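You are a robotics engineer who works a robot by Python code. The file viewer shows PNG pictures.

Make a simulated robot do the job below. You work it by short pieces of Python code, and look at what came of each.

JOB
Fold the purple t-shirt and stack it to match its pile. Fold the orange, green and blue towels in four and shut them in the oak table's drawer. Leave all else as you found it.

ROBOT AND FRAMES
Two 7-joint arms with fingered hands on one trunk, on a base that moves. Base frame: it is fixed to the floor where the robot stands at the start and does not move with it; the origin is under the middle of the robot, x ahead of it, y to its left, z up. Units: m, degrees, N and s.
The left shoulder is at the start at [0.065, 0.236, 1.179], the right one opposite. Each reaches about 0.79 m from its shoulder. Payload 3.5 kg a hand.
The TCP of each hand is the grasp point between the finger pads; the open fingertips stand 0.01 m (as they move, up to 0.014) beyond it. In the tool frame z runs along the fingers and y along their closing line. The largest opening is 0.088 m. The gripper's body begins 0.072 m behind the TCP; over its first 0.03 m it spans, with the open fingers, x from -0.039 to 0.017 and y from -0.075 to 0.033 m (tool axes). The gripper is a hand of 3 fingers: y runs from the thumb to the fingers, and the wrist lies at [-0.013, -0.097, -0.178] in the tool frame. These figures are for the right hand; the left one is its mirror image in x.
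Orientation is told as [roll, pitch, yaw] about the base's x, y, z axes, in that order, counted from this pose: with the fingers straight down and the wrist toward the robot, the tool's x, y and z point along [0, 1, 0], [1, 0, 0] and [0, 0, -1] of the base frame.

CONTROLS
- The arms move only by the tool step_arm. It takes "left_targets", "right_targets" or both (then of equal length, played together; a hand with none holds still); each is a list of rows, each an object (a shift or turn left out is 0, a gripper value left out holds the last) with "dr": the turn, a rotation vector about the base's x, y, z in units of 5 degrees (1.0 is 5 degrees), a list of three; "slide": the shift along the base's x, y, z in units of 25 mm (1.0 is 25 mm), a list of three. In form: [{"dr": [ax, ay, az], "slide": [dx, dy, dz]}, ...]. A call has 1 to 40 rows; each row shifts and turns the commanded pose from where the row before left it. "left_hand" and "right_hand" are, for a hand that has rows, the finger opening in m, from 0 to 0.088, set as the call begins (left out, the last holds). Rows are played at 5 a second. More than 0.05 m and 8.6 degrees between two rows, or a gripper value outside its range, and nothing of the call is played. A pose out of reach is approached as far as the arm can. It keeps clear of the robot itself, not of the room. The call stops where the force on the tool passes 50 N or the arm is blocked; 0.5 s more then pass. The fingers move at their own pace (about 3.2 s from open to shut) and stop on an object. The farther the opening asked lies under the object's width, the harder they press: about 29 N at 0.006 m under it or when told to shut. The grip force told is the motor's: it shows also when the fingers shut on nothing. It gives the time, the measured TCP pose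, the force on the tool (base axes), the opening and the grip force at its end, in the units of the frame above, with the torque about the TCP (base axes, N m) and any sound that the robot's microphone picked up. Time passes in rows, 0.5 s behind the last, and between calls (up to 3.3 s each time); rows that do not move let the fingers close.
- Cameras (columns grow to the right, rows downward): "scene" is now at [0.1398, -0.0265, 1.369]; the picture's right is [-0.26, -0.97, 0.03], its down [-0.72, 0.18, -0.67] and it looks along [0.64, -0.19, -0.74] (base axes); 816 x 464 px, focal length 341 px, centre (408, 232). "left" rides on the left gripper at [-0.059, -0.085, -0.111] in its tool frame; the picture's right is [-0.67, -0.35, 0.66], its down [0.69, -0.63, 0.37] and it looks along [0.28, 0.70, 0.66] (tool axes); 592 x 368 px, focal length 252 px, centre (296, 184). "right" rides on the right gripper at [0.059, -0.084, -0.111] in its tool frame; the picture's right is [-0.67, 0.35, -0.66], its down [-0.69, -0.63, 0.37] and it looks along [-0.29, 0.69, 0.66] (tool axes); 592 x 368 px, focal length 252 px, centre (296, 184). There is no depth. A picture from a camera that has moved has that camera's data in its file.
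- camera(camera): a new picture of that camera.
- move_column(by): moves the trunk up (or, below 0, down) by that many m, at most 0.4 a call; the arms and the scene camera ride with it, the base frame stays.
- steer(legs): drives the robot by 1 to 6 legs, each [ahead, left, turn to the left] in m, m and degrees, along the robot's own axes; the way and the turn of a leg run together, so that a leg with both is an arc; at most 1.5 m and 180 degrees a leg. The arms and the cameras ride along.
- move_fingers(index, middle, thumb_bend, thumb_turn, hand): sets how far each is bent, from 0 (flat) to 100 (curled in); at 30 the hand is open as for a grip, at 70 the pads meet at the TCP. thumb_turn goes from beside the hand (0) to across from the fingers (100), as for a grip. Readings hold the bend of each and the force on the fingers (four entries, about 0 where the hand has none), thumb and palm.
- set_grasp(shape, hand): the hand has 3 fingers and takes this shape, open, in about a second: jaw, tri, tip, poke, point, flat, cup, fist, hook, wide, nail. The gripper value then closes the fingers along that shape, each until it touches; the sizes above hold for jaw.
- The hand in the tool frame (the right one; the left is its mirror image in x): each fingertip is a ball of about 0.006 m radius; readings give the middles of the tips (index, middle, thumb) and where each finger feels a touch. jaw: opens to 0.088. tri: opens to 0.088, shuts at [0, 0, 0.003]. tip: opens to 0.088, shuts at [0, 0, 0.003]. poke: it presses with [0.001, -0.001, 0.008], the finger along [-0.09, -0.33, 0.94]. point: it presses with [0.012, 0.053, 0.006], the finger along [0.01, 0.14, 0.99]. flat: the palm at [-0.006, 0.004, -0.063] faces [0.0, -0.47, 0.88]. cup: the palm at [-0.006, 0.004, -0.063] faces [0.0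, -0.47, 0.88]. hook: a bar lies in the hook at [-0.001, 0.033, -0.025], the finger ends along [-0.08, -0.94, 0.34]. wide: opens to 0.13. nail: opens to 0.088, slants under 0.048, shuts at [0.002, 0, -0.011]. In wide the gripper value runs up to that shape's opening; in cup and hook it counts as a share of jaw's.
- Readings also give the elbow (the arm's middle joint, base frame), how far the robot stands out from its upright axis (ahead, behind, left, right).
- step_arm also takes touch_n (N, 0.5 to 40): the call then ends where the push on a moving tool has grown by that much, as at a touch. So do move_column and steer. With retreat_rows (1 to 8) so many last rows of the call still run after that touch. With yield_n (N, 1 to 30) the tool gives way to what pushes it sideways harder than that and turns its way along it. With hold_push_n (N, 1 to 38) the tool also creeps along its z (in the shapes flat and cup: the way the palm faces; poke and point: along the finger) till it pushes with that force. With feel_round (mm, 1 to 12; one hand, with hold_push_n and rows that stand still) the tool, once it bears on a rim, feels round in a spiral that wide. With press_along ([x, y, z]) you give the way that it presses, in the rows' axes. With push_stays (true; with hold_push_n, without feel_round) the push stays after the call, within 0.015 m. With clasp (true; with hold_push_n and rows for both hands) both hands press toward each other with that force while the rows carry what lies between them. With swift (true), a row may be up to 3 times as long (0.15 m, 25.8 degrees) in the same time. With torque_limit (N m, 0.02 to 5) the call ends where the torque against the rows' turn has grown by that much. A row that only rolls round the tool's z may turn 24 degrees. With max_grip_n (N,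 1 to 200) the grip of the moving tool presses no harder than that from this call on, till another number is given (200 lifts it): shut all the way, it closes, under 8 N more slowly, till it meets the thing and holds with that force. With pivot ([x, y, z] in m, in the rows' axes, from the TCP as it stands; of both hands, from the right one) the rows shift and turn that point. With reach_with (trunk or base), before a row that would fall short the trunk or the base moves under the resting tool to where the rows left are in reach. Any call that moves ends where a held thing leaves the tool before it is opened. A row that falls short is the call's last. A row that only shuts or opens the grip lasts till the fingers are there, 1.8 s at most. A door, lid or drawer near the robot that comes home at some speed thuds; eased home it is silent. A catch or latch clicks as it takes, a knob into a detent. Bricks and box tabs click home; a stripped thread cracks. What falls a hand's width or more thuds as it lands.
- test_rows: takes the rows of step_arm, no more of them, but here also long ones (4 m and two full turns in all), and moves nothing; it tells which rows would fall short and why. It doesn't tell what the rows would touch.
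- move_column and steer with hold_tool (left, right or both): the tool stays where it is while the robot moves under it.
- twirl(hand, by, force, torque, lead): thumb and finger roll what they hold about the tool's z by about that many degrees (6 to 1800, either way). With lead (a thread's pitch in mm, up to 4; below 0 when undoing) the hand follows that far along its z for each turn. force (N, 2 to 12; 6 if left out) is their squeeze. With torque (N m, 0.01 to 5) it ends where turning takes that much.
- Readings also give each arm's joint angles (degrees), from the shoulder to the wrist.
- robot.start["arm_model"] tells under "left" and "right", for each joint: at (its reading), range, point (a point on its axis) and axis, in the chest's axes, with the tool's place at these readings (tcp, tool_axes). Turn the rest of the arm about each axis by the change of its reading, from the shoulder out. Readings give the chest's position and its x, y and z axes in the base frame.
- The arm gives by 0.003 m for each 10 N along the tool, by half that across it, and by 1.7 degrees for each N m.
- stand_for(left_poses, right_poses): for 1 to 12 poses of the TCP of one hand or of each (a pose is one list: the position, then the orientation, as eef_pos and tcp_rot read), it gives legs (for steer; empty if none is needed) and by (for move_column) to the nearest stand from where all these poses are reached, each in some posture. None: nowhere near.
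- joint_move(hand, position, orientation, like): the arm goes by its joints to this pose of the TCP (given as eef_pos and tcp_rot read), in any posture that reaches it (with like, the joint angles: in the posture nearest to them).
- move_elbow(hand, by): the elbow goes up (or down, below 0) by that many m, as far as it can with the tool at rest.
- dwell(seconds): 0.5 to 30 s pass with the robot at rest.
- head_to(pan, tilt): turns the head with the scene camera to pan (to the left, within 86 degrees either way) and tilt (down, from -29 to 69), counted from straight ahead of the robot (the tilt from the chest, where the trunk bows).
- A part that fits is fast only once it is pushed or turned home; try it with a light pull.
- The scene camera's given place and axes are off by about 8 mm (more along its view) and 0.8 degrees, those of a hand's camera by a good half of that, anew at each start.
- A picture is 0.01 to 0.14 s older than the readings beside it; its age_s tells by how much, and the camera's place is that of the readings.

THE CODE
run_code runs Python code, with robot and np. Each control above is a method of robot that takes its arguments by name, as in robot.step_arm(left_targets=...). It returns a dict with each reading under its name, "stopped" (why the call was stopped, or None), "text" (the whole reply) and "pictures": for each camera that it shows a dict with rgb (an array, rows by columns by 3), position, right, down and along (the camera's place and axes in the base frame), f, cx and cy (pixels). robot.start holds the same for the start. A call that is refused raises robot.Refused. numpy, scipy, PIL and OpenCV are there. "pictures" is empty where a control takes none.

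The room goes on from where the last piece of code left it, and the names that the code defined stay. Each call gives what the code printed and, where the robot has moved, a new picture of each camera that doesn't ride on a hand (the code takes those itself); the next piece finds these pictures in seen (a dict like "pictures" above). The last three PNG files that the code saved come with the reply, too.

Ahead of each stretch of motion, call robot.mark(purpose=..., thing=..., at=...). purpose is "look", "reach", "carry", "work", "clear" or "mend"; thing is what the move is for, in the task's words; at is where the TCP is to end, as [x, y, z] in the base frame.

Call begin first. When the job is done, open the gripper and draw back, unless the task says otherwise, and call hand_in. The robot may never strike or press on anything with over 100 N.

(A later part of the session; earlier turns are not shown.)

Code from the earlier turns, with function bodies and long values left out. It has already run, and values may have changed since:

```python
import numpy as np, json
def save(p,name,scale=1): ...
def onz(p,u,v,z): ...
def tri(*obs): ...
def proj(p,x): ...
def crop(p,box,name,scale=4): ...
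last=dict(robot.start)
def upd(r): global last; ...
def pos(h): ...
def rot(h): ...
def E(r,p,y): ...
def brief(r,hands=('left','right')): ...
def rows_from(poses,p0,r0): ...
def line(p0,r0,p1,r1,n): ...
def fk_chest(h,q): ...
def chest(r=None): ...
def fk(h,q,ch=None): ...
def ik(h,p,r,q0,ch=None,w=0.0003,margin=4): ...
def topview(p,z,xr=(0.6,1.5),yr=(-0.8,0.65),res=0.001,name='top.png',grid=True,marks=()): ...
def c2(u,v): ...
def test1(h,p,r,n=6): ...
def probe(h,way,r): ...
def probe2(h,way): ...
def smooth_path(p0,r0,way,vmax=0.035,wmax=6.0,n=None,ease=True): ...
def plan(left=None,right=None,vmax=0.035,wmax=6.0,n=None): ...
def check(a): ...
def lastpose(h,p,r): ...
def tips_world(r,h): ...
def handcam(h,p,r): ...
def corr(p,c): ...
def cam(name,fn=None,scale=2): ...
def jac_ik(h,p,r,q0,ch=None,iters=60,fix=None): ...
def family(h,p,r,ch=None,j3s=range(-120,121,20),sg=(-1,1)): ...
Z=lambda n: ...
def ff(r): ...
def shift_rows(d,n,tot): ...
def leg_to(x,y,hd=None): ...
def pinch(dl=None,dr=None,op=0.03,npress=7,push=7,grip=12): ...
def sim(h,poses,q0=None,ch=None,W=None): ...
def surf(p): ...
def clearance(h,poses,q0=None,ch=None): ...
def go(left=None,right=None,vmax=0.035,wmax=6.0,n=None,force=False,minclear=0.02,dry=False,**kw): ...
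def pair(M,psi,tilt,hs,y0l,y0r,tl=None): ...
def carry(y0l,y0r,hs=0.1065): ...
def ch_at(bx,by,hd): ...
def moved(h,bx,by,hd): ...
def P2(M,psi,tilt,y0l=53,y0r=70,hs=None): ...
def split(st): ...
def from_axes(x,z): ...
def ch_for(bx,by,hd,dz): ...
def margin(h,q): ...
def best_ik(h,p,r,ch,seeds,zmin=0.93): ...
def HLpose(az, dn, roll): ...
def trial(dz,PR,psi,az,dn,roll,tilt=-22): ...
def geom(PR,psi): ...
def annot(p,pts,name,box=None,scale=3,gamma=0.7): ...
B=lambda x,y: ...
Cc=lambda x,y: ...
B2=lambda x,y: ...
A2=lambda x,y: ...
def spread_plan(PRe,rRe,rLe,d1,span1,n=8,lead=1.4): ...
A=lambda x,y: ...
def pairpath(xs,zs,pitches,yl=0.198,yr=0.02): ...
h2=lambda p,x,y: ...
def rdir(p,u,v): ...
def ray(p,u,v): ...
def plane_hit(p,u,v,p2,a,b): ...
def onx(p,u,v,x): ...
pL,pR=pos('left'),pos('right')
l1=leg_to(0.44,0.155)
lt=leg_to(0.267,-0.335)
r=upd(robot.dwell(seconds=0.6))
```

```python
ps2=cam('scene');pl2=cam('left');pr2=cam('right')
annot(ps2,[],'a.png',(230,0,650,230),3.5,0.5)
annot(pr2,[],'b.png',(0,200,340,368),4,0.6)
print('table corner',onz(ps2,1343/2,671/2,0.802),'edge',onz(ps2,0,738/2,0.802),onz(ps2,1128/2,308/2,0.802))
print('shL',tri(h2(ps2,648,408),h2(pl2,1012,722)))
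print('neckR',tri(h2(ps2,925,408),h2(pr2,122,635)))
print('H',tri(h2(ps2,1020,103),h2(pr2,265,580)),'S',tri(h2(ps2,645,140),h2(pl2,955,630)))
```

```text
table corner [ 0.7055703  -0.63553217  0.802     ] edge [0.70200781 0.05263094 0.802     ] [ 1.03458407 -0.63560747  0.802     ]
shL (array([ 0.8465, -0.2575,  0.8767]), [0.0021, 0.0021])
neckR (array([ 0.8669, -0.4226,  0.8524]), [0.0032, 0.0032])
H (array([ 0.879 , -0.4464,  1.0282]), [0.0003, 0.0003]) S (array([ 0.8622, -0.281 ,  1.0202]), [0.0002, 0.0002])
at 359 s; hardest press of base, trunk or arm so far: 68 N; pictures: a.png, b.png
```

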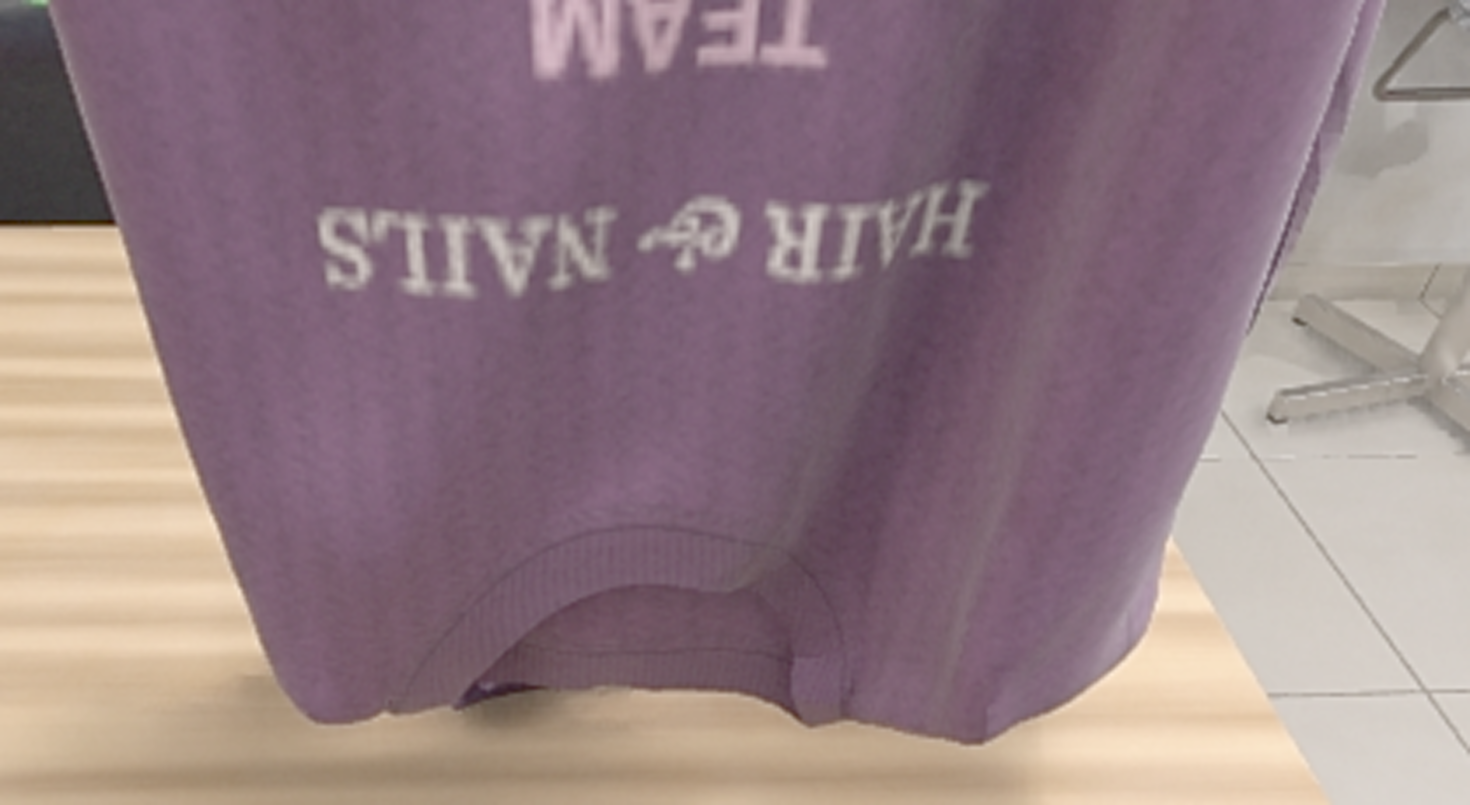

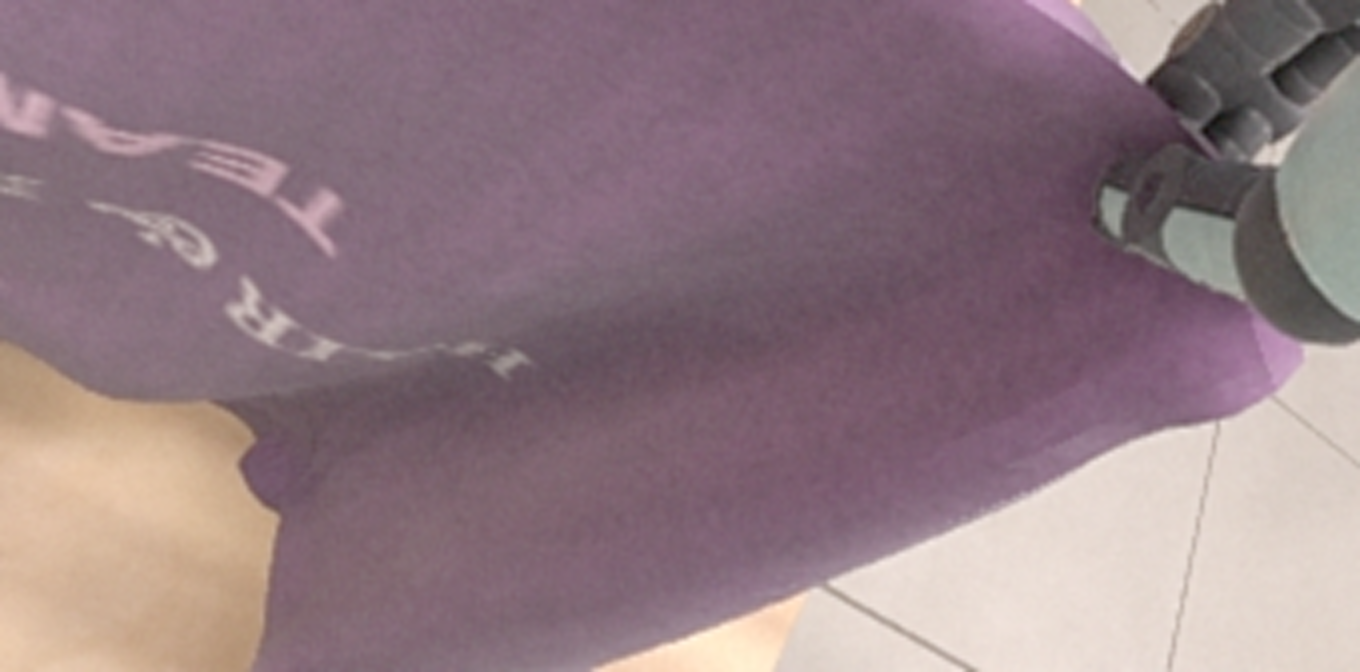

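```python
def PP(x,y,z,tilt=0.0,pitch=-8,yaw=0.0,dx=0.0):
    ro=np.degrees(np.arcsin(tilt/0.2175));hw=0.10875*np.cos(np.radians(ro))
    return (np.array([x+dx/2,y+hw,z+tilt/2]),E(ro,pitch,yaw)),(np.array([x-dx/2,y-hw,z-tilt/2]),E(ro,pitch,yaw))
def two(ws): return dict(left=[w[0] for w in ws],right=[w[1] for w in ws])
W1=[PP(0.865,-0.315,1.205,0.008),PP(0.85,-0.275,1.17,0.018),PP(0.85,-0.275,1.122,0.022),PP(0.862,-0.33,1.116,0.022),PP(0.885,-0.385,1.112,0.015)]
go(**two(W1),dry=True,vmax=0.015)
```

```text
clear left 0.312 (22, np.float64(0.0)) end q [ 149.   51.  -79.   81.  121. -113.   98.] elbow [ 0.652 -0.034  1.176] maxerr 0.0003
clear right 0.31 (13, np.float64(0.0)) end q [ 142.   71.  -76.   93.  119. -101.   87.] elbow [ 0.615 -0.731  1.143] maxerr 0.0002
rows 23 ok True
at 362 s; hardest press of base, trunk or arm so far: 68 N; pictures: scene
```

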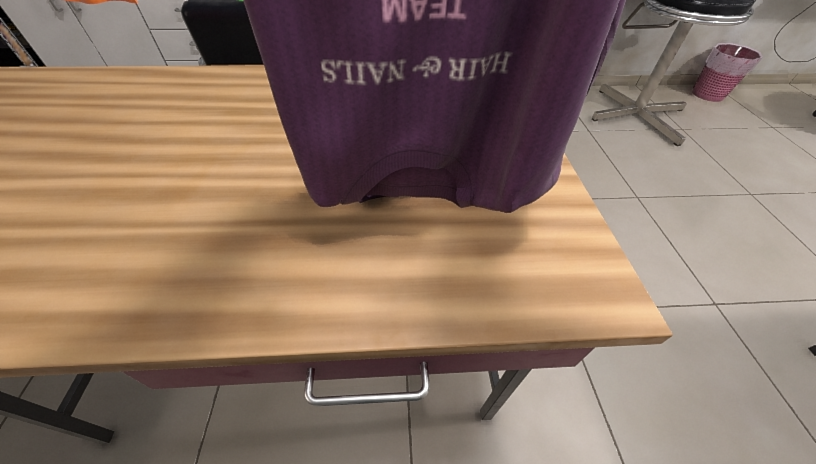

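```python
robot.mark(purpose='mend',thing='purple t-shirt',at=[0.85,-0.375,1.165])
r=go(**two([PP(0.865,-0.31,1.205,0.005),PP(0.85,-0.265,1.175,0.012)]),vmax=0.014)
ps=cam('scene','s.png');pl=cam('left','l.png');pr=cam('right','r.png')
```

```text
t=365.9 stopped=None base=[0.2762, -0.3314, -0.5] chest=[0.3663, -0.3304, 0.9703]
  left p=[0.8504, -0.1576, 1.1807] r=[2.9, -8.1, 0.0] F=[-1.5, -0.1, 0.5] w=0.0007 gf=15.0 q=[153.3, 68.3, -76.4, 85.1, 130.7, -120.7, 89.8] elb=[0.601, 0.046, 1.181]
  right p=[0.8501, -0.3742, 1.1688] r=[3.2, -8.0, -0.3] F=[0.4, 1.4, 0.3] w=0.0033 gf=14.9 q=[155.4, 51.3, -78.8, 78.8, 128.0, -111.9, 98.8] elb=[0.618, -0.63, 1.202]
at 367 s; hardest press of base, trunk or arm so far: 68 N; pictures: scene, s.png, l.png, r.png
```

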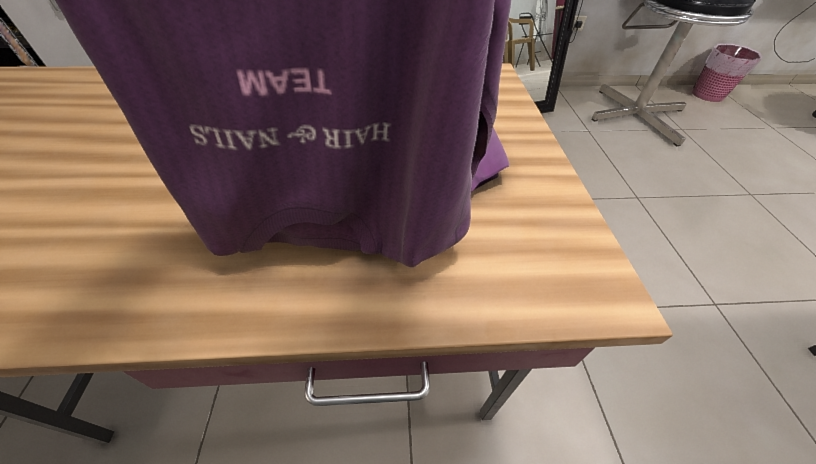

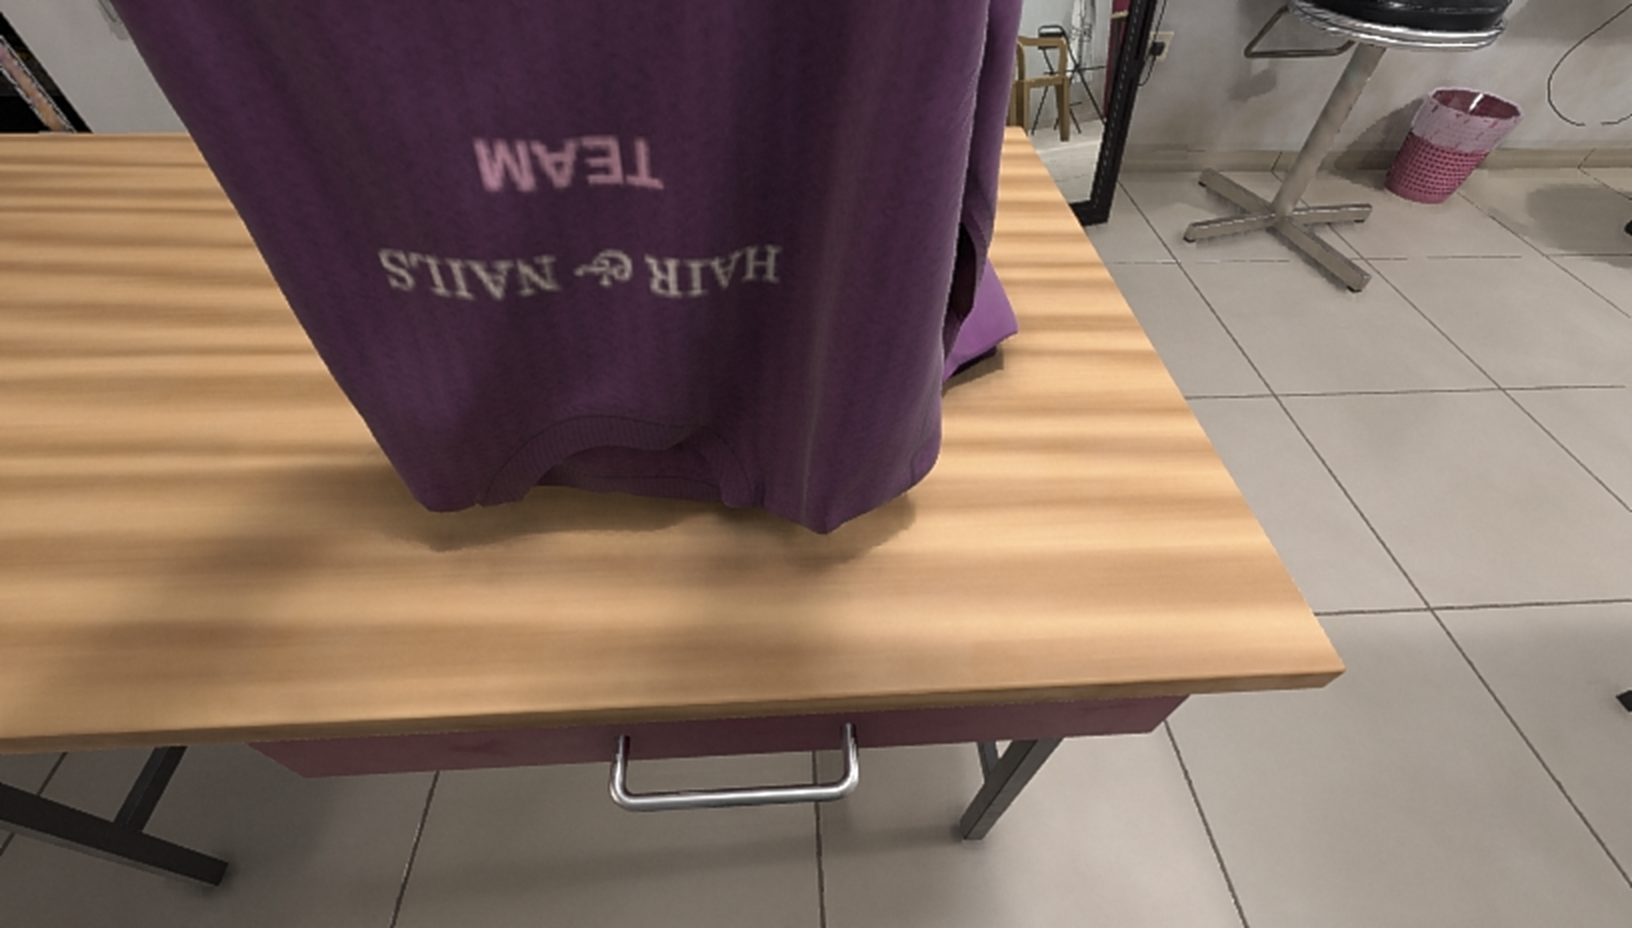

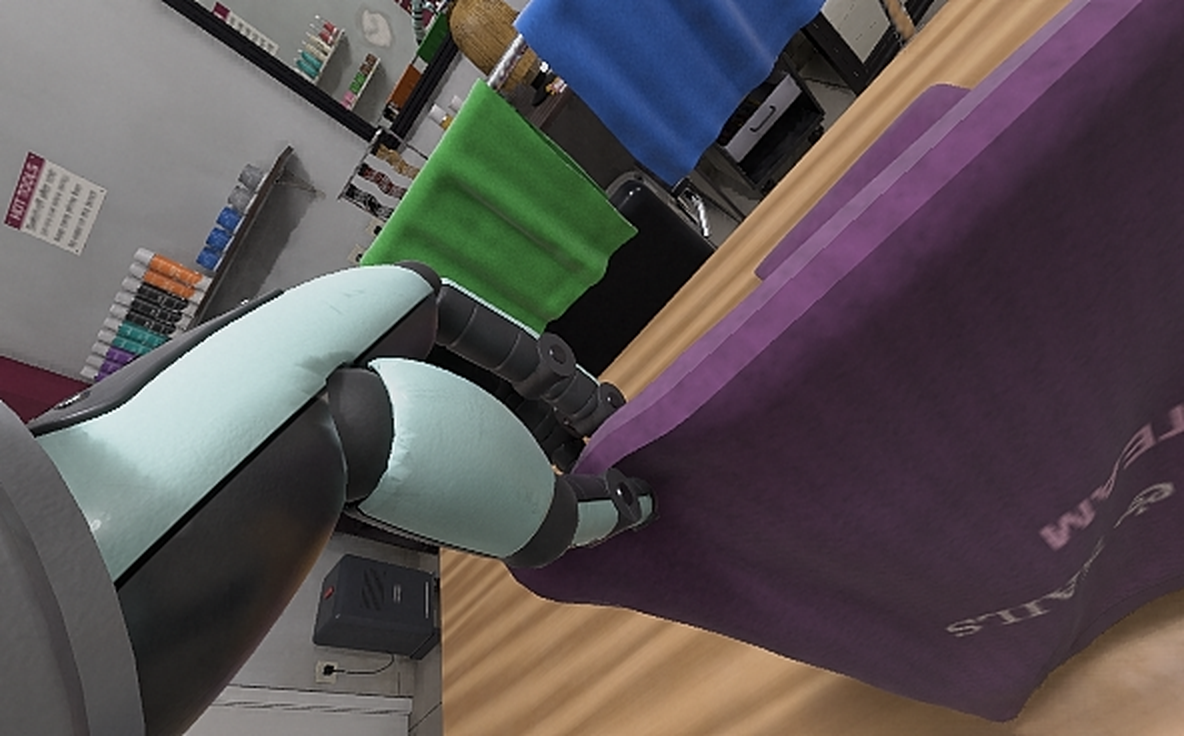

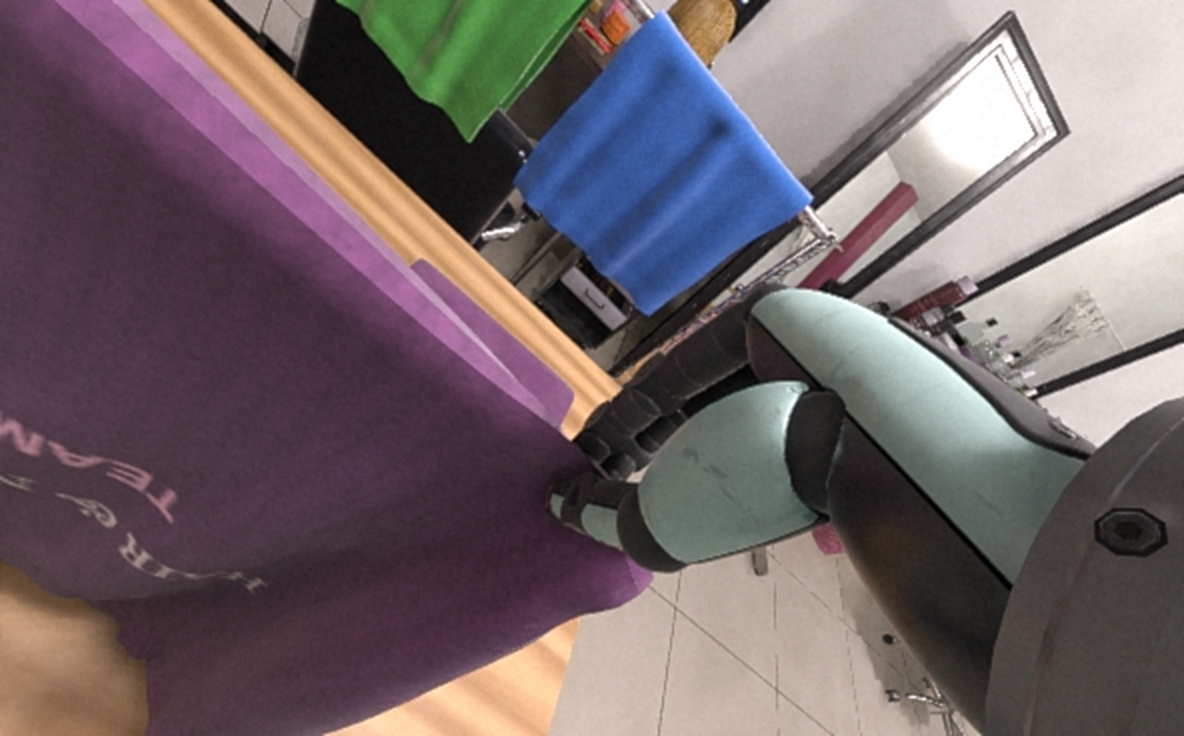

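```python
print('pile shR',onz(ps,1016/2,333/2,0.833),'farL',tri(h2(pl,756,273),h2(pr,422,260)),'farR',tri(h2(pl,940,84),h2(pr,573,396)))
robot.mark(purpose='mend',thing='purple t-shirt',at=[0.885,-0.49,1.105])
r=go(**two([PP(0.85,-0.265,1.128,0.02),PP(0.86,-0.32,1.116,0.022),PP(0.882,-0.382,1.112,0.015)]),vmax=0.014)
ps=cam('scene','s.png');pl=cam('left');pr=cam('right','r.png')
```

```text
pile shR [ 0.96391233 -0.51231692  0.833     ] farL (array([ 1.2815, -0.2339,  0.8209]), [0.0002, 0.0002]) farR (array([ 1.2578, -0.4976,  0.8418]), [0.0009, 0.0009])
t=371.8 stopped=None base=[0.2762, -0.3314, -0.5] chest=[0.3665, -0.3312, 0.9702]
  left p=[0.882, -0.2732, 1.1193] r=[4.4, -7.9, 0.0] F=[-1.7, -1.0, -1.1] w=0.0007 gf=14.9 q=[149.3, 51.9, -79.5, 82.7, 121.9, -113.8, 98.4] elb=[0.645, -0.031, 1.179]
  right p=[0.8828, -0.4914, 1.104] r=[3.8, -8.3, 0.4] F=[-0.9, 2.7, 1.3] w=0.0033 gf=14.3 q=[141.9, 70.9, -75.1, 94.1, 119.1, -102.2, 88.1] elb=[0.611, -0.731, 1.144]
at 373 s; hardest press of base, trunk or arm so far: 68 N; pictures: scene, s.png, r.png
```

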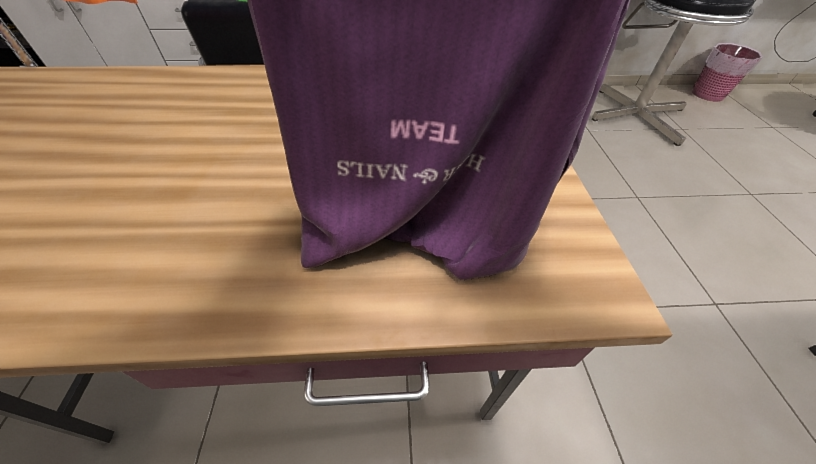

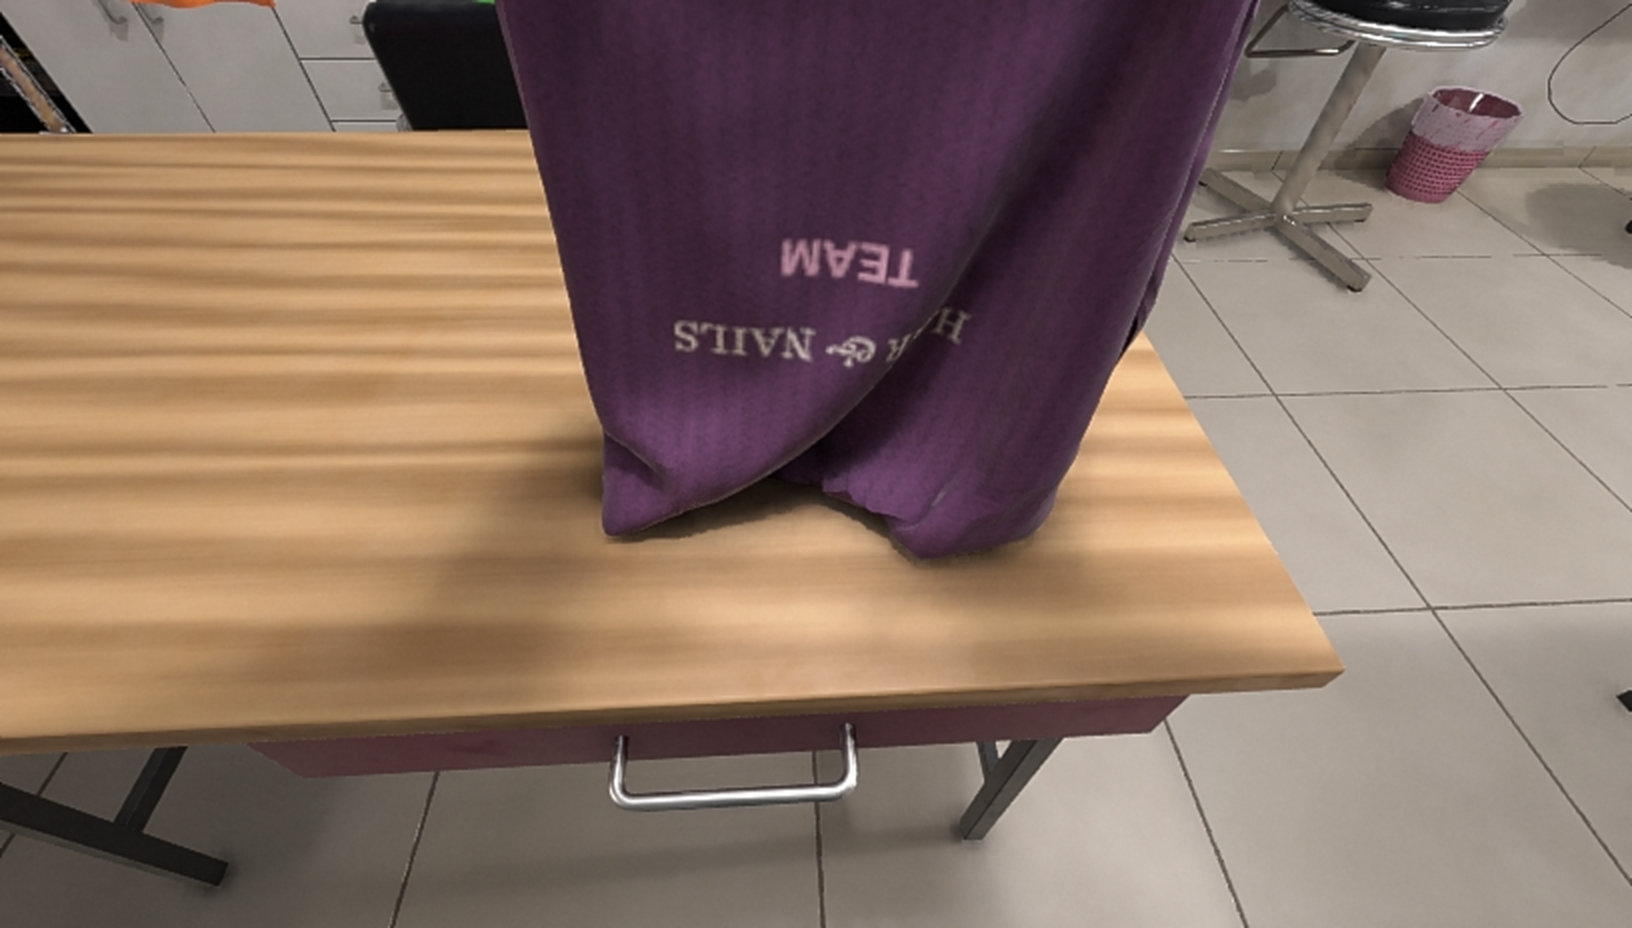

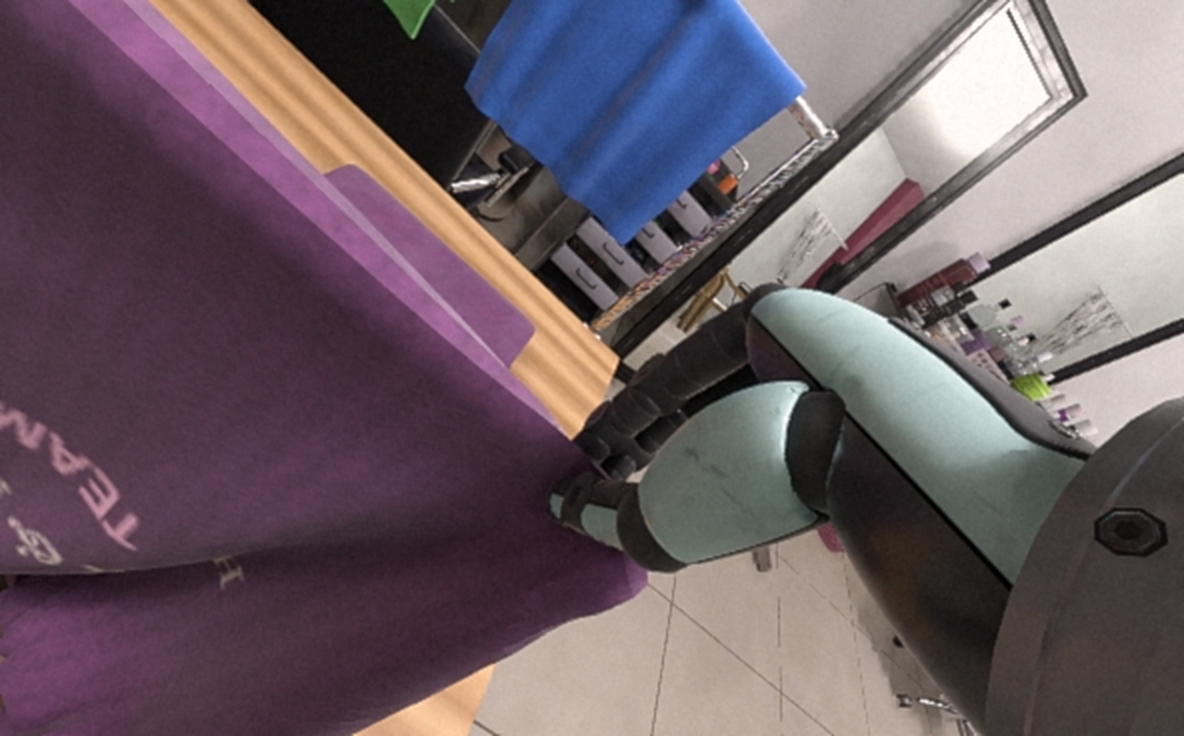

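```python
robot.mark(purpose='carry',thing='purple t-shirt',at=[1.05,-0.482,1.075])
r=go(**two([PP(0.93,-0.382,1.125,0.006),PP(0.99,-0.377,1.11,0.0),PP(1.05,-0.373,1.075,0.0)]),vmax=0.018)
ps=cam('scene','s.png');pl=cam('left','l.png');pr=cam('right','r.png')
```

```text
t=376.8 stopped=None base=[0.2762, -0.3314, -0.5] chest=[0.3674, -0.3311, 0.9702]
  left p=[1.0494, -0.2634, 1.0742] r=[-0.2, -8.2, -0.1] F=[-2.6, -0.8, 0.5] w=0.0007 gf=14.8 q=[136.5, 32.3, -72.5, 34.5, 101.8, -91.6, 60.6] elb=[0.696, -0.12, 1.117]
  right p=[1.0499, -0.4809, 1.0755] r=[0.3, -7.9, -0.1] F=[0.2, -1.1, -0.3] w=0.0033 gf=14.8 q=[134.3, 42.4, -72.6, 41.6, 104.4, -90.7, 56.2] elb=[0.689, -0.603, 1.115]
at 378 s; hardest press of base, trunk or arm so far: 68 N; pictures: scene, s.png, l.png, r.png
```

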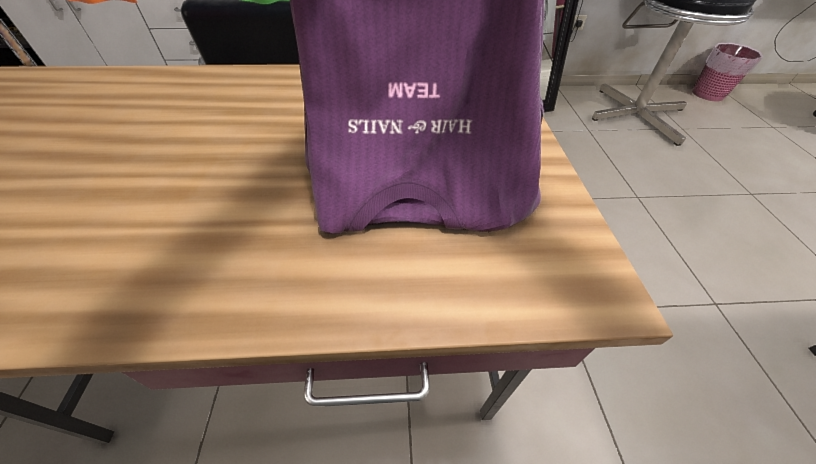

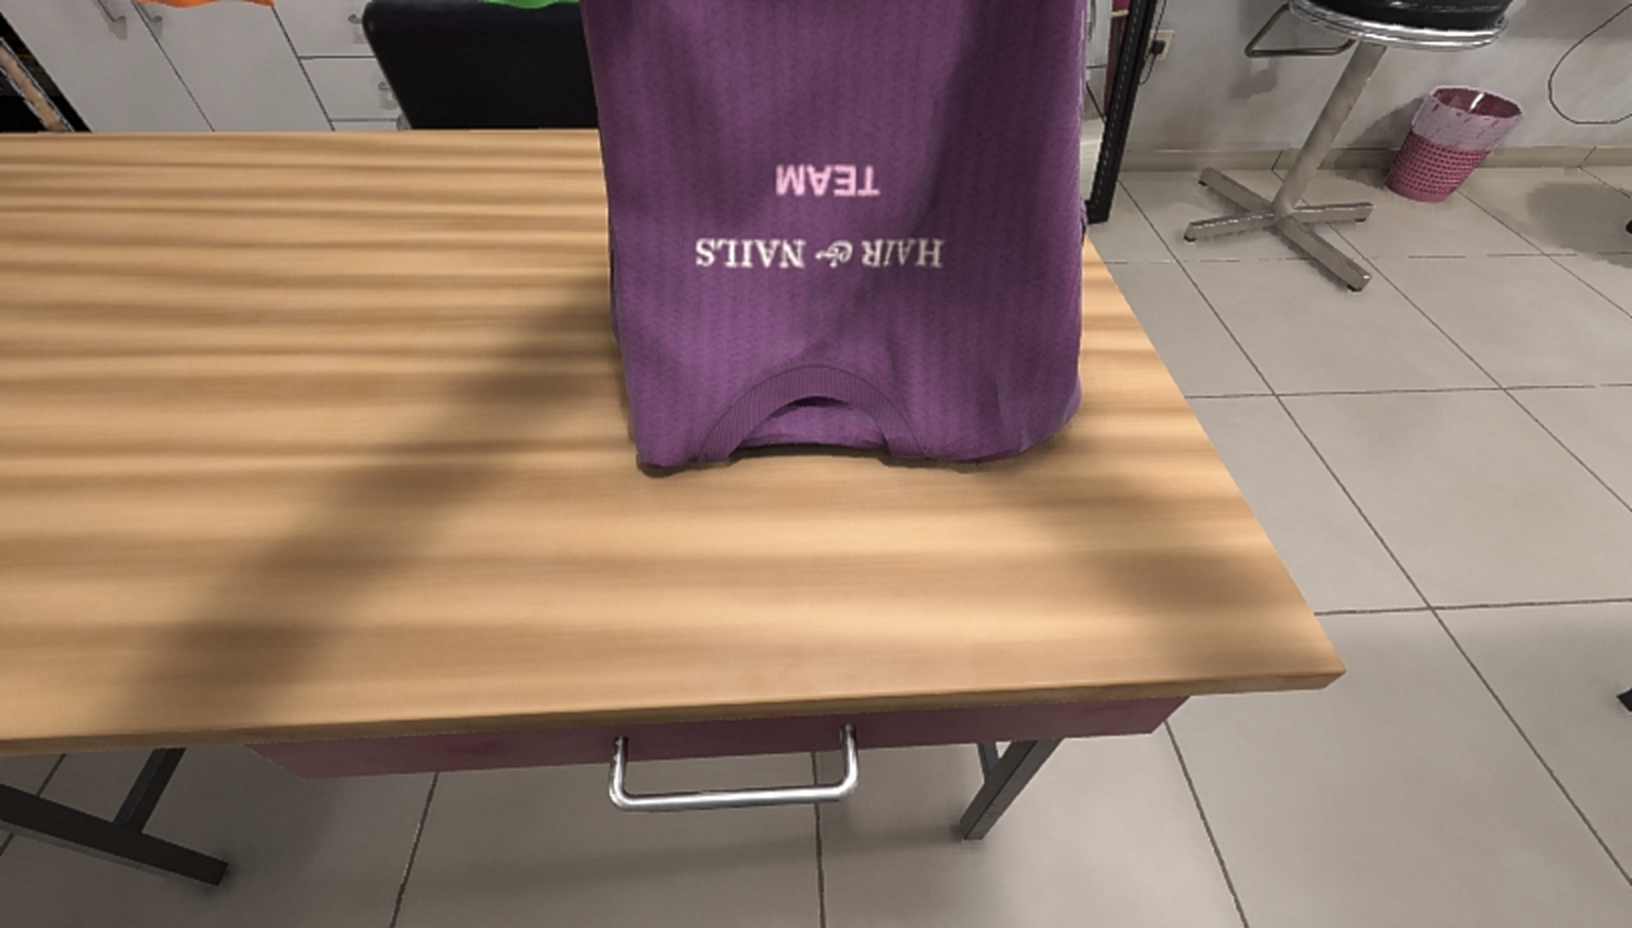

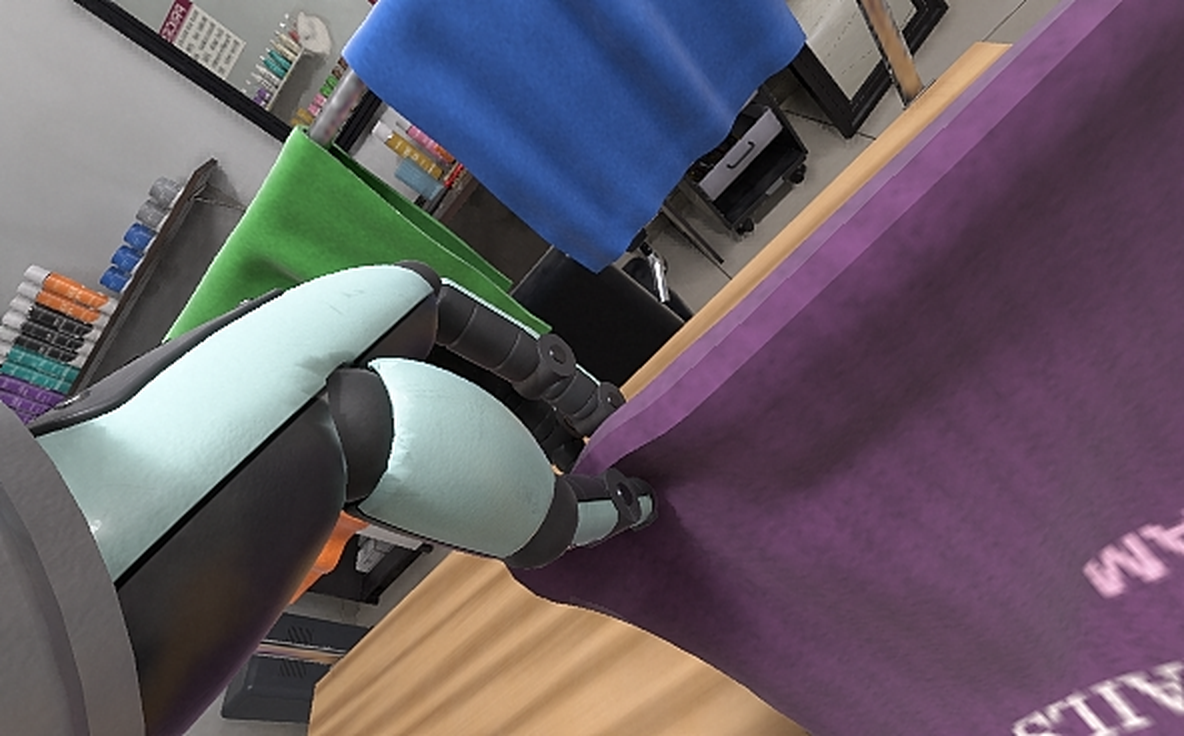

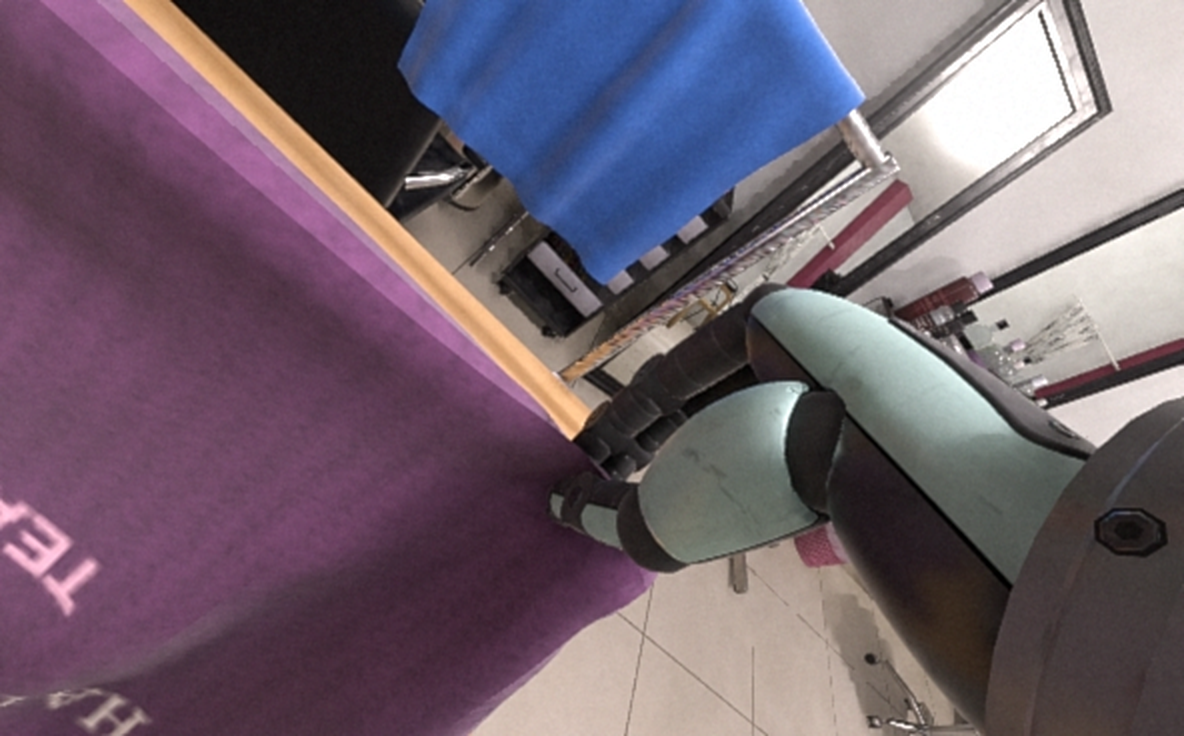

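```python
for uv in ((640,802),(735,797),(840,792)): print('bar',onz(ps,uv[0]/2,uv[1]/2,0.711).round(3))
print('bar front',onz(ps,735/2,806/2,0.711).round(3), last['stands out'])
ch=ch_for(0.415,-0.345,-0.5,0)
for pit in (0,-5,-10):
    w=two([PP(1.05,-0.373,1.075),PP(1.14,-0.371,0.99,0,-4),PP(1.215,-0.37,0.91,0,pit),PP(1.25,-0.37,0.866,0,pit)])
    for h in w:
        m,who,o=clearance(h,[w[h][0]]*3+smooth_path(w[h][0][0],w[h][0][1],w[h][1:]),ch=ch);print(pit,h,round(m,3),o[-1][0].round(),round(max(x[3] for x in o[2:]),4))
```

```text
bar [ 0.684 -0.245  0.711]
bar [ 0.684 -0.301  0.711]
bar [ 0.684 -0.364  0.711]
bar front [ 0.679 -0.301  0.711] [0.81, 0.26, 0.3, 0.34]
0 left 0.137 [120.  17. -73.   8.  97. -70.  39.] 0.0085
0 right 0.11 [119.  22. -73.  10. 100. -70.  35.] 0.0045
-5 left 0.14 [118.  22. -73.  20.  91. -68.  47.] 0.0002
-5 right 0.107 [116.  31. -74.  30.  92. -67.  47.] 0.0003
-10 left 0.131 [116.  30. -76.  38.  83. -66.  60.] 0.0001
-10 right 0.123 [114.  37. -76.  43.  85. -64.  56.] 0.0001
at 378 s; hardest press of base, trunk or arm so far: 68 N; pictures: none, as the robot has not moved
```

```python
robot.mark(purpose='carry',thing='purple t-shirt',at=[1.25,-0.479,0.866])
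r=upd(robot.steer(legs=[leg_to(0.412,-0.36)],hold_tool='both'));brief(r)
w=two([PP(1.14,-0.370,1.0,0,-5),PP(1.212,-0.368,0.92,0,-5),PP(1.247,-0.367,0.872,0,-6)])
r=go(**w,vmax=0.02)
ps=cam('scene','s.png');topview(ps,0.85,(0.82,1.36),(-0.65,-0.12),0.0005,'top.png');
```

```text
t=381.8 stopped=None base=[0.4118, -0.3555, -0.5] chest=[0.501, -0.3583, 0.9695]
  left p=[1.0457, -0.2595, 1.0746] r=[-0.1, -8.2, 0.1] F=[-0.5, -0.7, 0.4] w=0.0007 gf=14.7 q=[139.9, 59.9, -76.4, 89.6, 113.4, -104.2, 94.2] elb=[0.788, -0.011, 1.142]
  right p=[1.0471, -0.4768, 1.0758] r=[0.2, -7.7, 0.0] F=[1.8, -0.3, 0.7] w=0.0033 gf=15.5 q=[140.7, 61.7, -78.1, 89.0, 114.0, -101.5, 90.3] elb=[0.777, -0.718, 1.143]
t=386.8 stopped=None base=[0.4116, -0.3555, -0.5] chest=[0.5023, -0.3583, 0.9694]
  left p=[1.2496, -0.259, 0.8718] r=[-0.1, -5.8, 0.0] F=[0.1, -0.4, 0.4] w=0.0007 gf=15.0 q=[117.2, 27.9, -73.0, 28.4, 89.4, -68.6, 50.1] elb=[0.862, -0.145, 1.01]
  right p=[1.2482, -0.4758, 0.8711] r=[0.1, -5.9, 0.2] F=[0.7, -1.9, 0.9] w=0.0033 gf=14.9 q=[117.1, 29.5, -74.7, 30.1, 91.2, -67.5, 48.9] elb=[0.858, -0.586, 1.011]
at 387 s; hardest press of base, trunk or arm so far: 68 N; pictures: scene, s.png, top.png
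```

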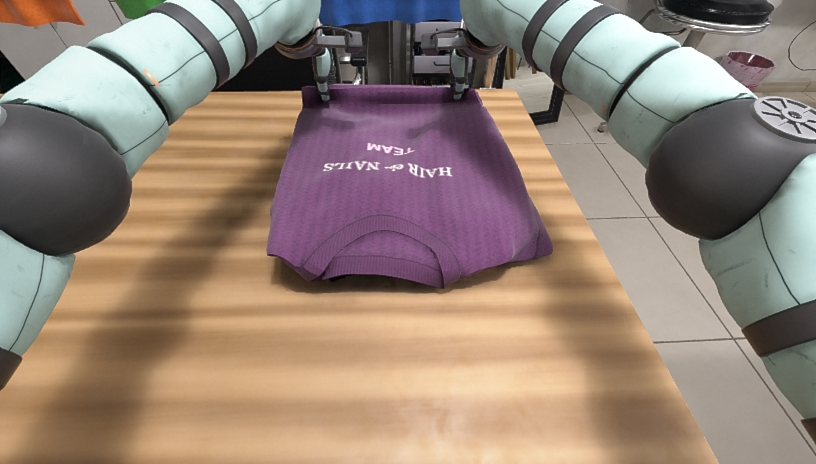

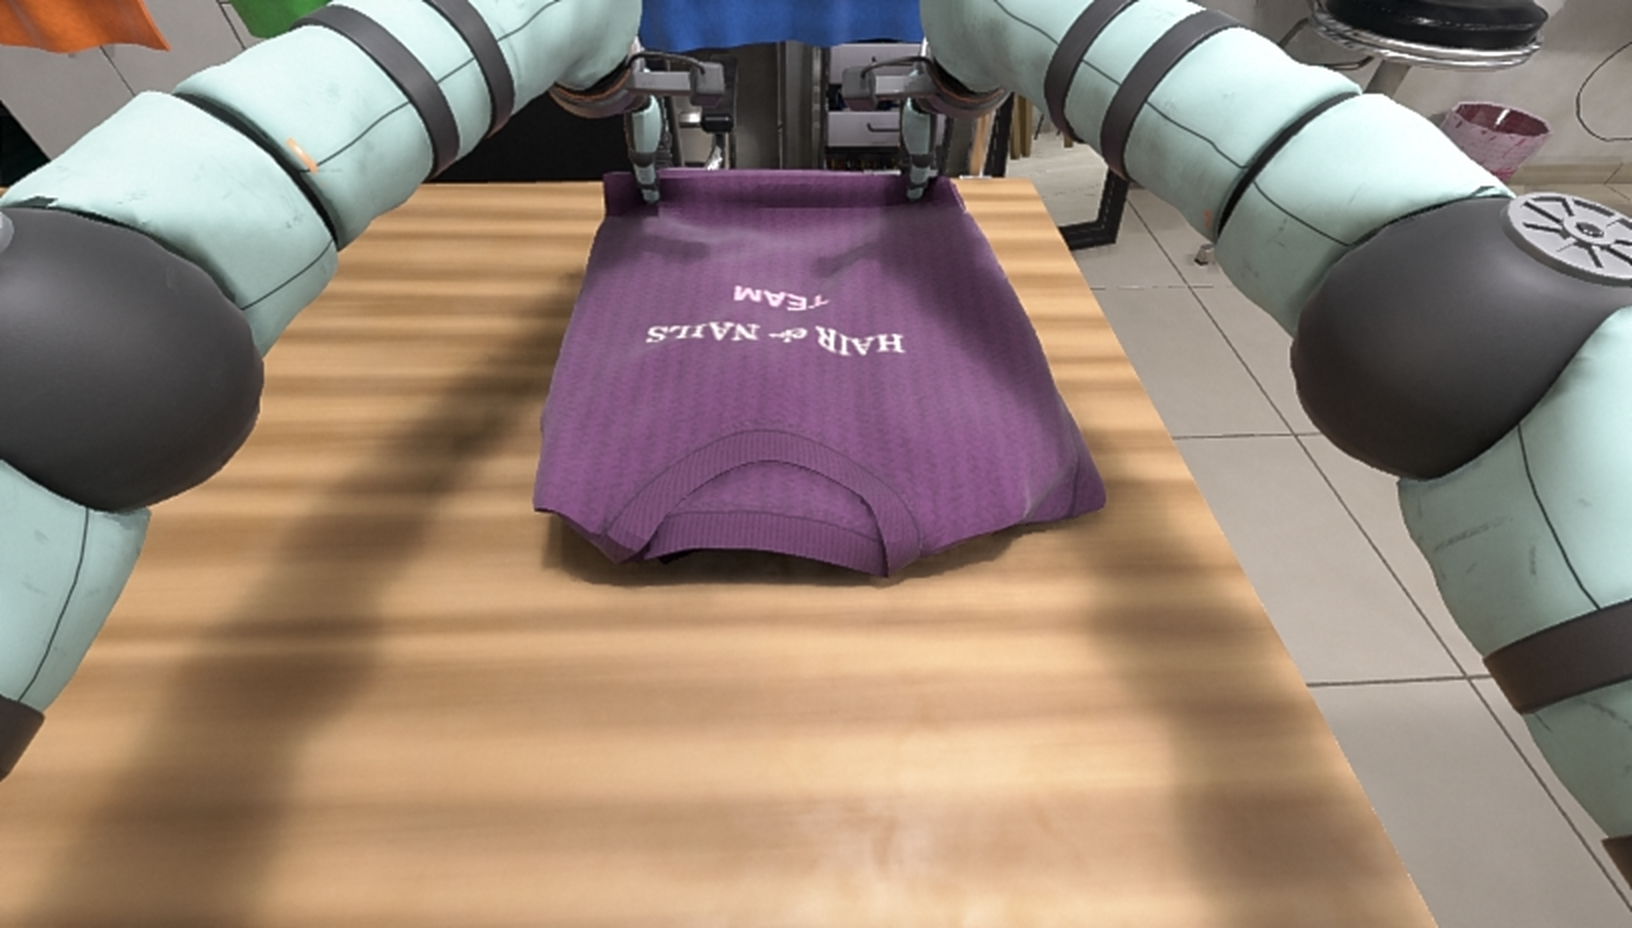

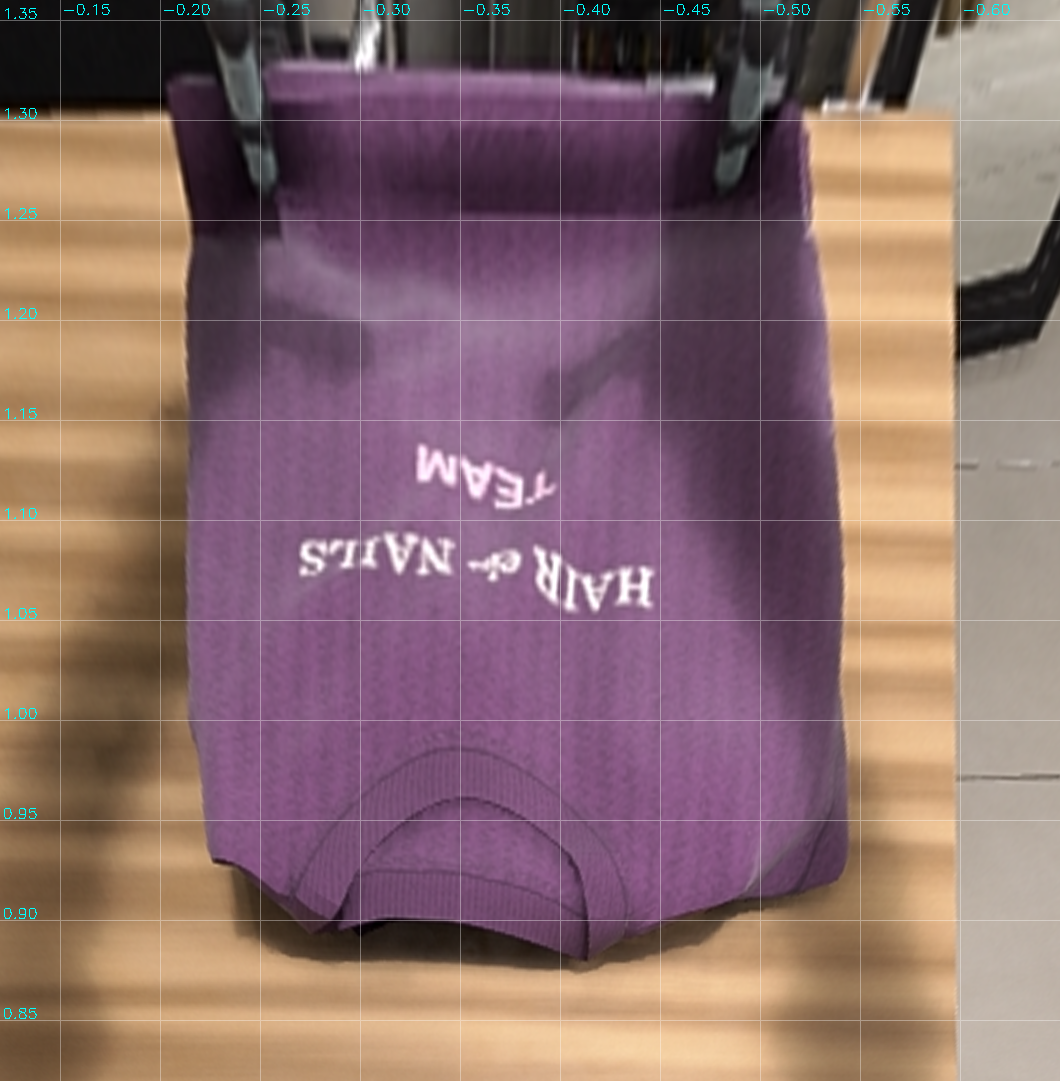

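```python
robot.mark(purpose='clear',thing='purple t-shirt',at=[0.98,-0.52,0.96])
r=upd(robot.step_arm(left_targets=shift_rows(np.array([0.006,0,-0.002]),4,5),right_targets=shift_rows(np.array([0.006,0,-0.002]),4,5),left_hand=0.04,right_hand=0.04));brief(r)
L=[(pos('left')+[0.004,0,0.05],E(0,-8,0)),(np.array([1.13,-0.21,0.975]),E(0,-4,-10)),(np.array([0.99,-0.17,0.97]),E(0,0,-25))]
R=[(pos('right')+[0.004,0,0.05],E(0,-8,0)),(np.array([1.13,-0.49,0.97]),E(0,-4,0)),(np.array([0.97,-0.50,0.95]),E(0,0,5))]
r=go(left=L,right=R)
ps=cam('scene','s.png');pl=cam('left','l.png');pr=cam('right','r.png')
```

```text
t=388.5 stopped=None base=[0.4116, -0.3555, -0.5] chest=[0.5027, -0.3584, 0.9689]
  left p=[1.2568, -0.2589, 0.8699] r=[-0.2, -5.8, 0.0] F=[-1.5, -0.9, -0.1] w=0.0403 gf=0.0 q=[119.6, 18.5, -70.2, 8.2, 91.7, -65.0, 36.9] elb=[0.854, -0.195, 1.01]
  right p=[1.2564, -0.4755, 0.8691] r=[0.1, -5.9, 0.2] F=[-0.2, 0.4, 1.4] w=0.0396 gf=0.0 q=[118.6, 22.6, -73.5, 15.3, 93.8, -65.1, 39.2] elb=[0.856, -0.549, 1.009]
left hand would fall short: row 1 (row 1: the arm is stretched; short by 0.013 m and 1.0 degrees; another posture of the arm reaches the last pose; with reach_with the robot looks for a place from which the rows are in reach)
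right hand would fall short: row 2 (row 2: the arm is stretched; short by 0.012 m and 0.0 degrees; another posture of the arm reaches the last pose; with reach_with the robot looks for a place from which the rows are in reach)
left fingertips at the last pose, as now bent (base frame): [[1.01, -0.185, 0.967], [1.016, -0.173, 0.967], [0.964, -0.158, 0.967]]
right fingertips at the last pose, as now bent (base frame): [[0.994, -0.493, 0.947], [0.995, -0.507, 0.948], [0.941, -0.503, 0.948]]
Traceback (most recent call last):
  File "code134", line 5, in <module>
    r=go(left=L,right=R)
  File "code55", line 26, in go
    if not ok and not force: raise RuntimeError('not in reach or not clear')
                             ^^^^^^^^^^^^^^^^^^^^^^^^^^^^^^^^^^^^^^^^^^^^^^^
RuntimeError: not in reach or not clear
at 389 s; hardest press of base, trunk or arm so far: 68 N; pictures: scene
```

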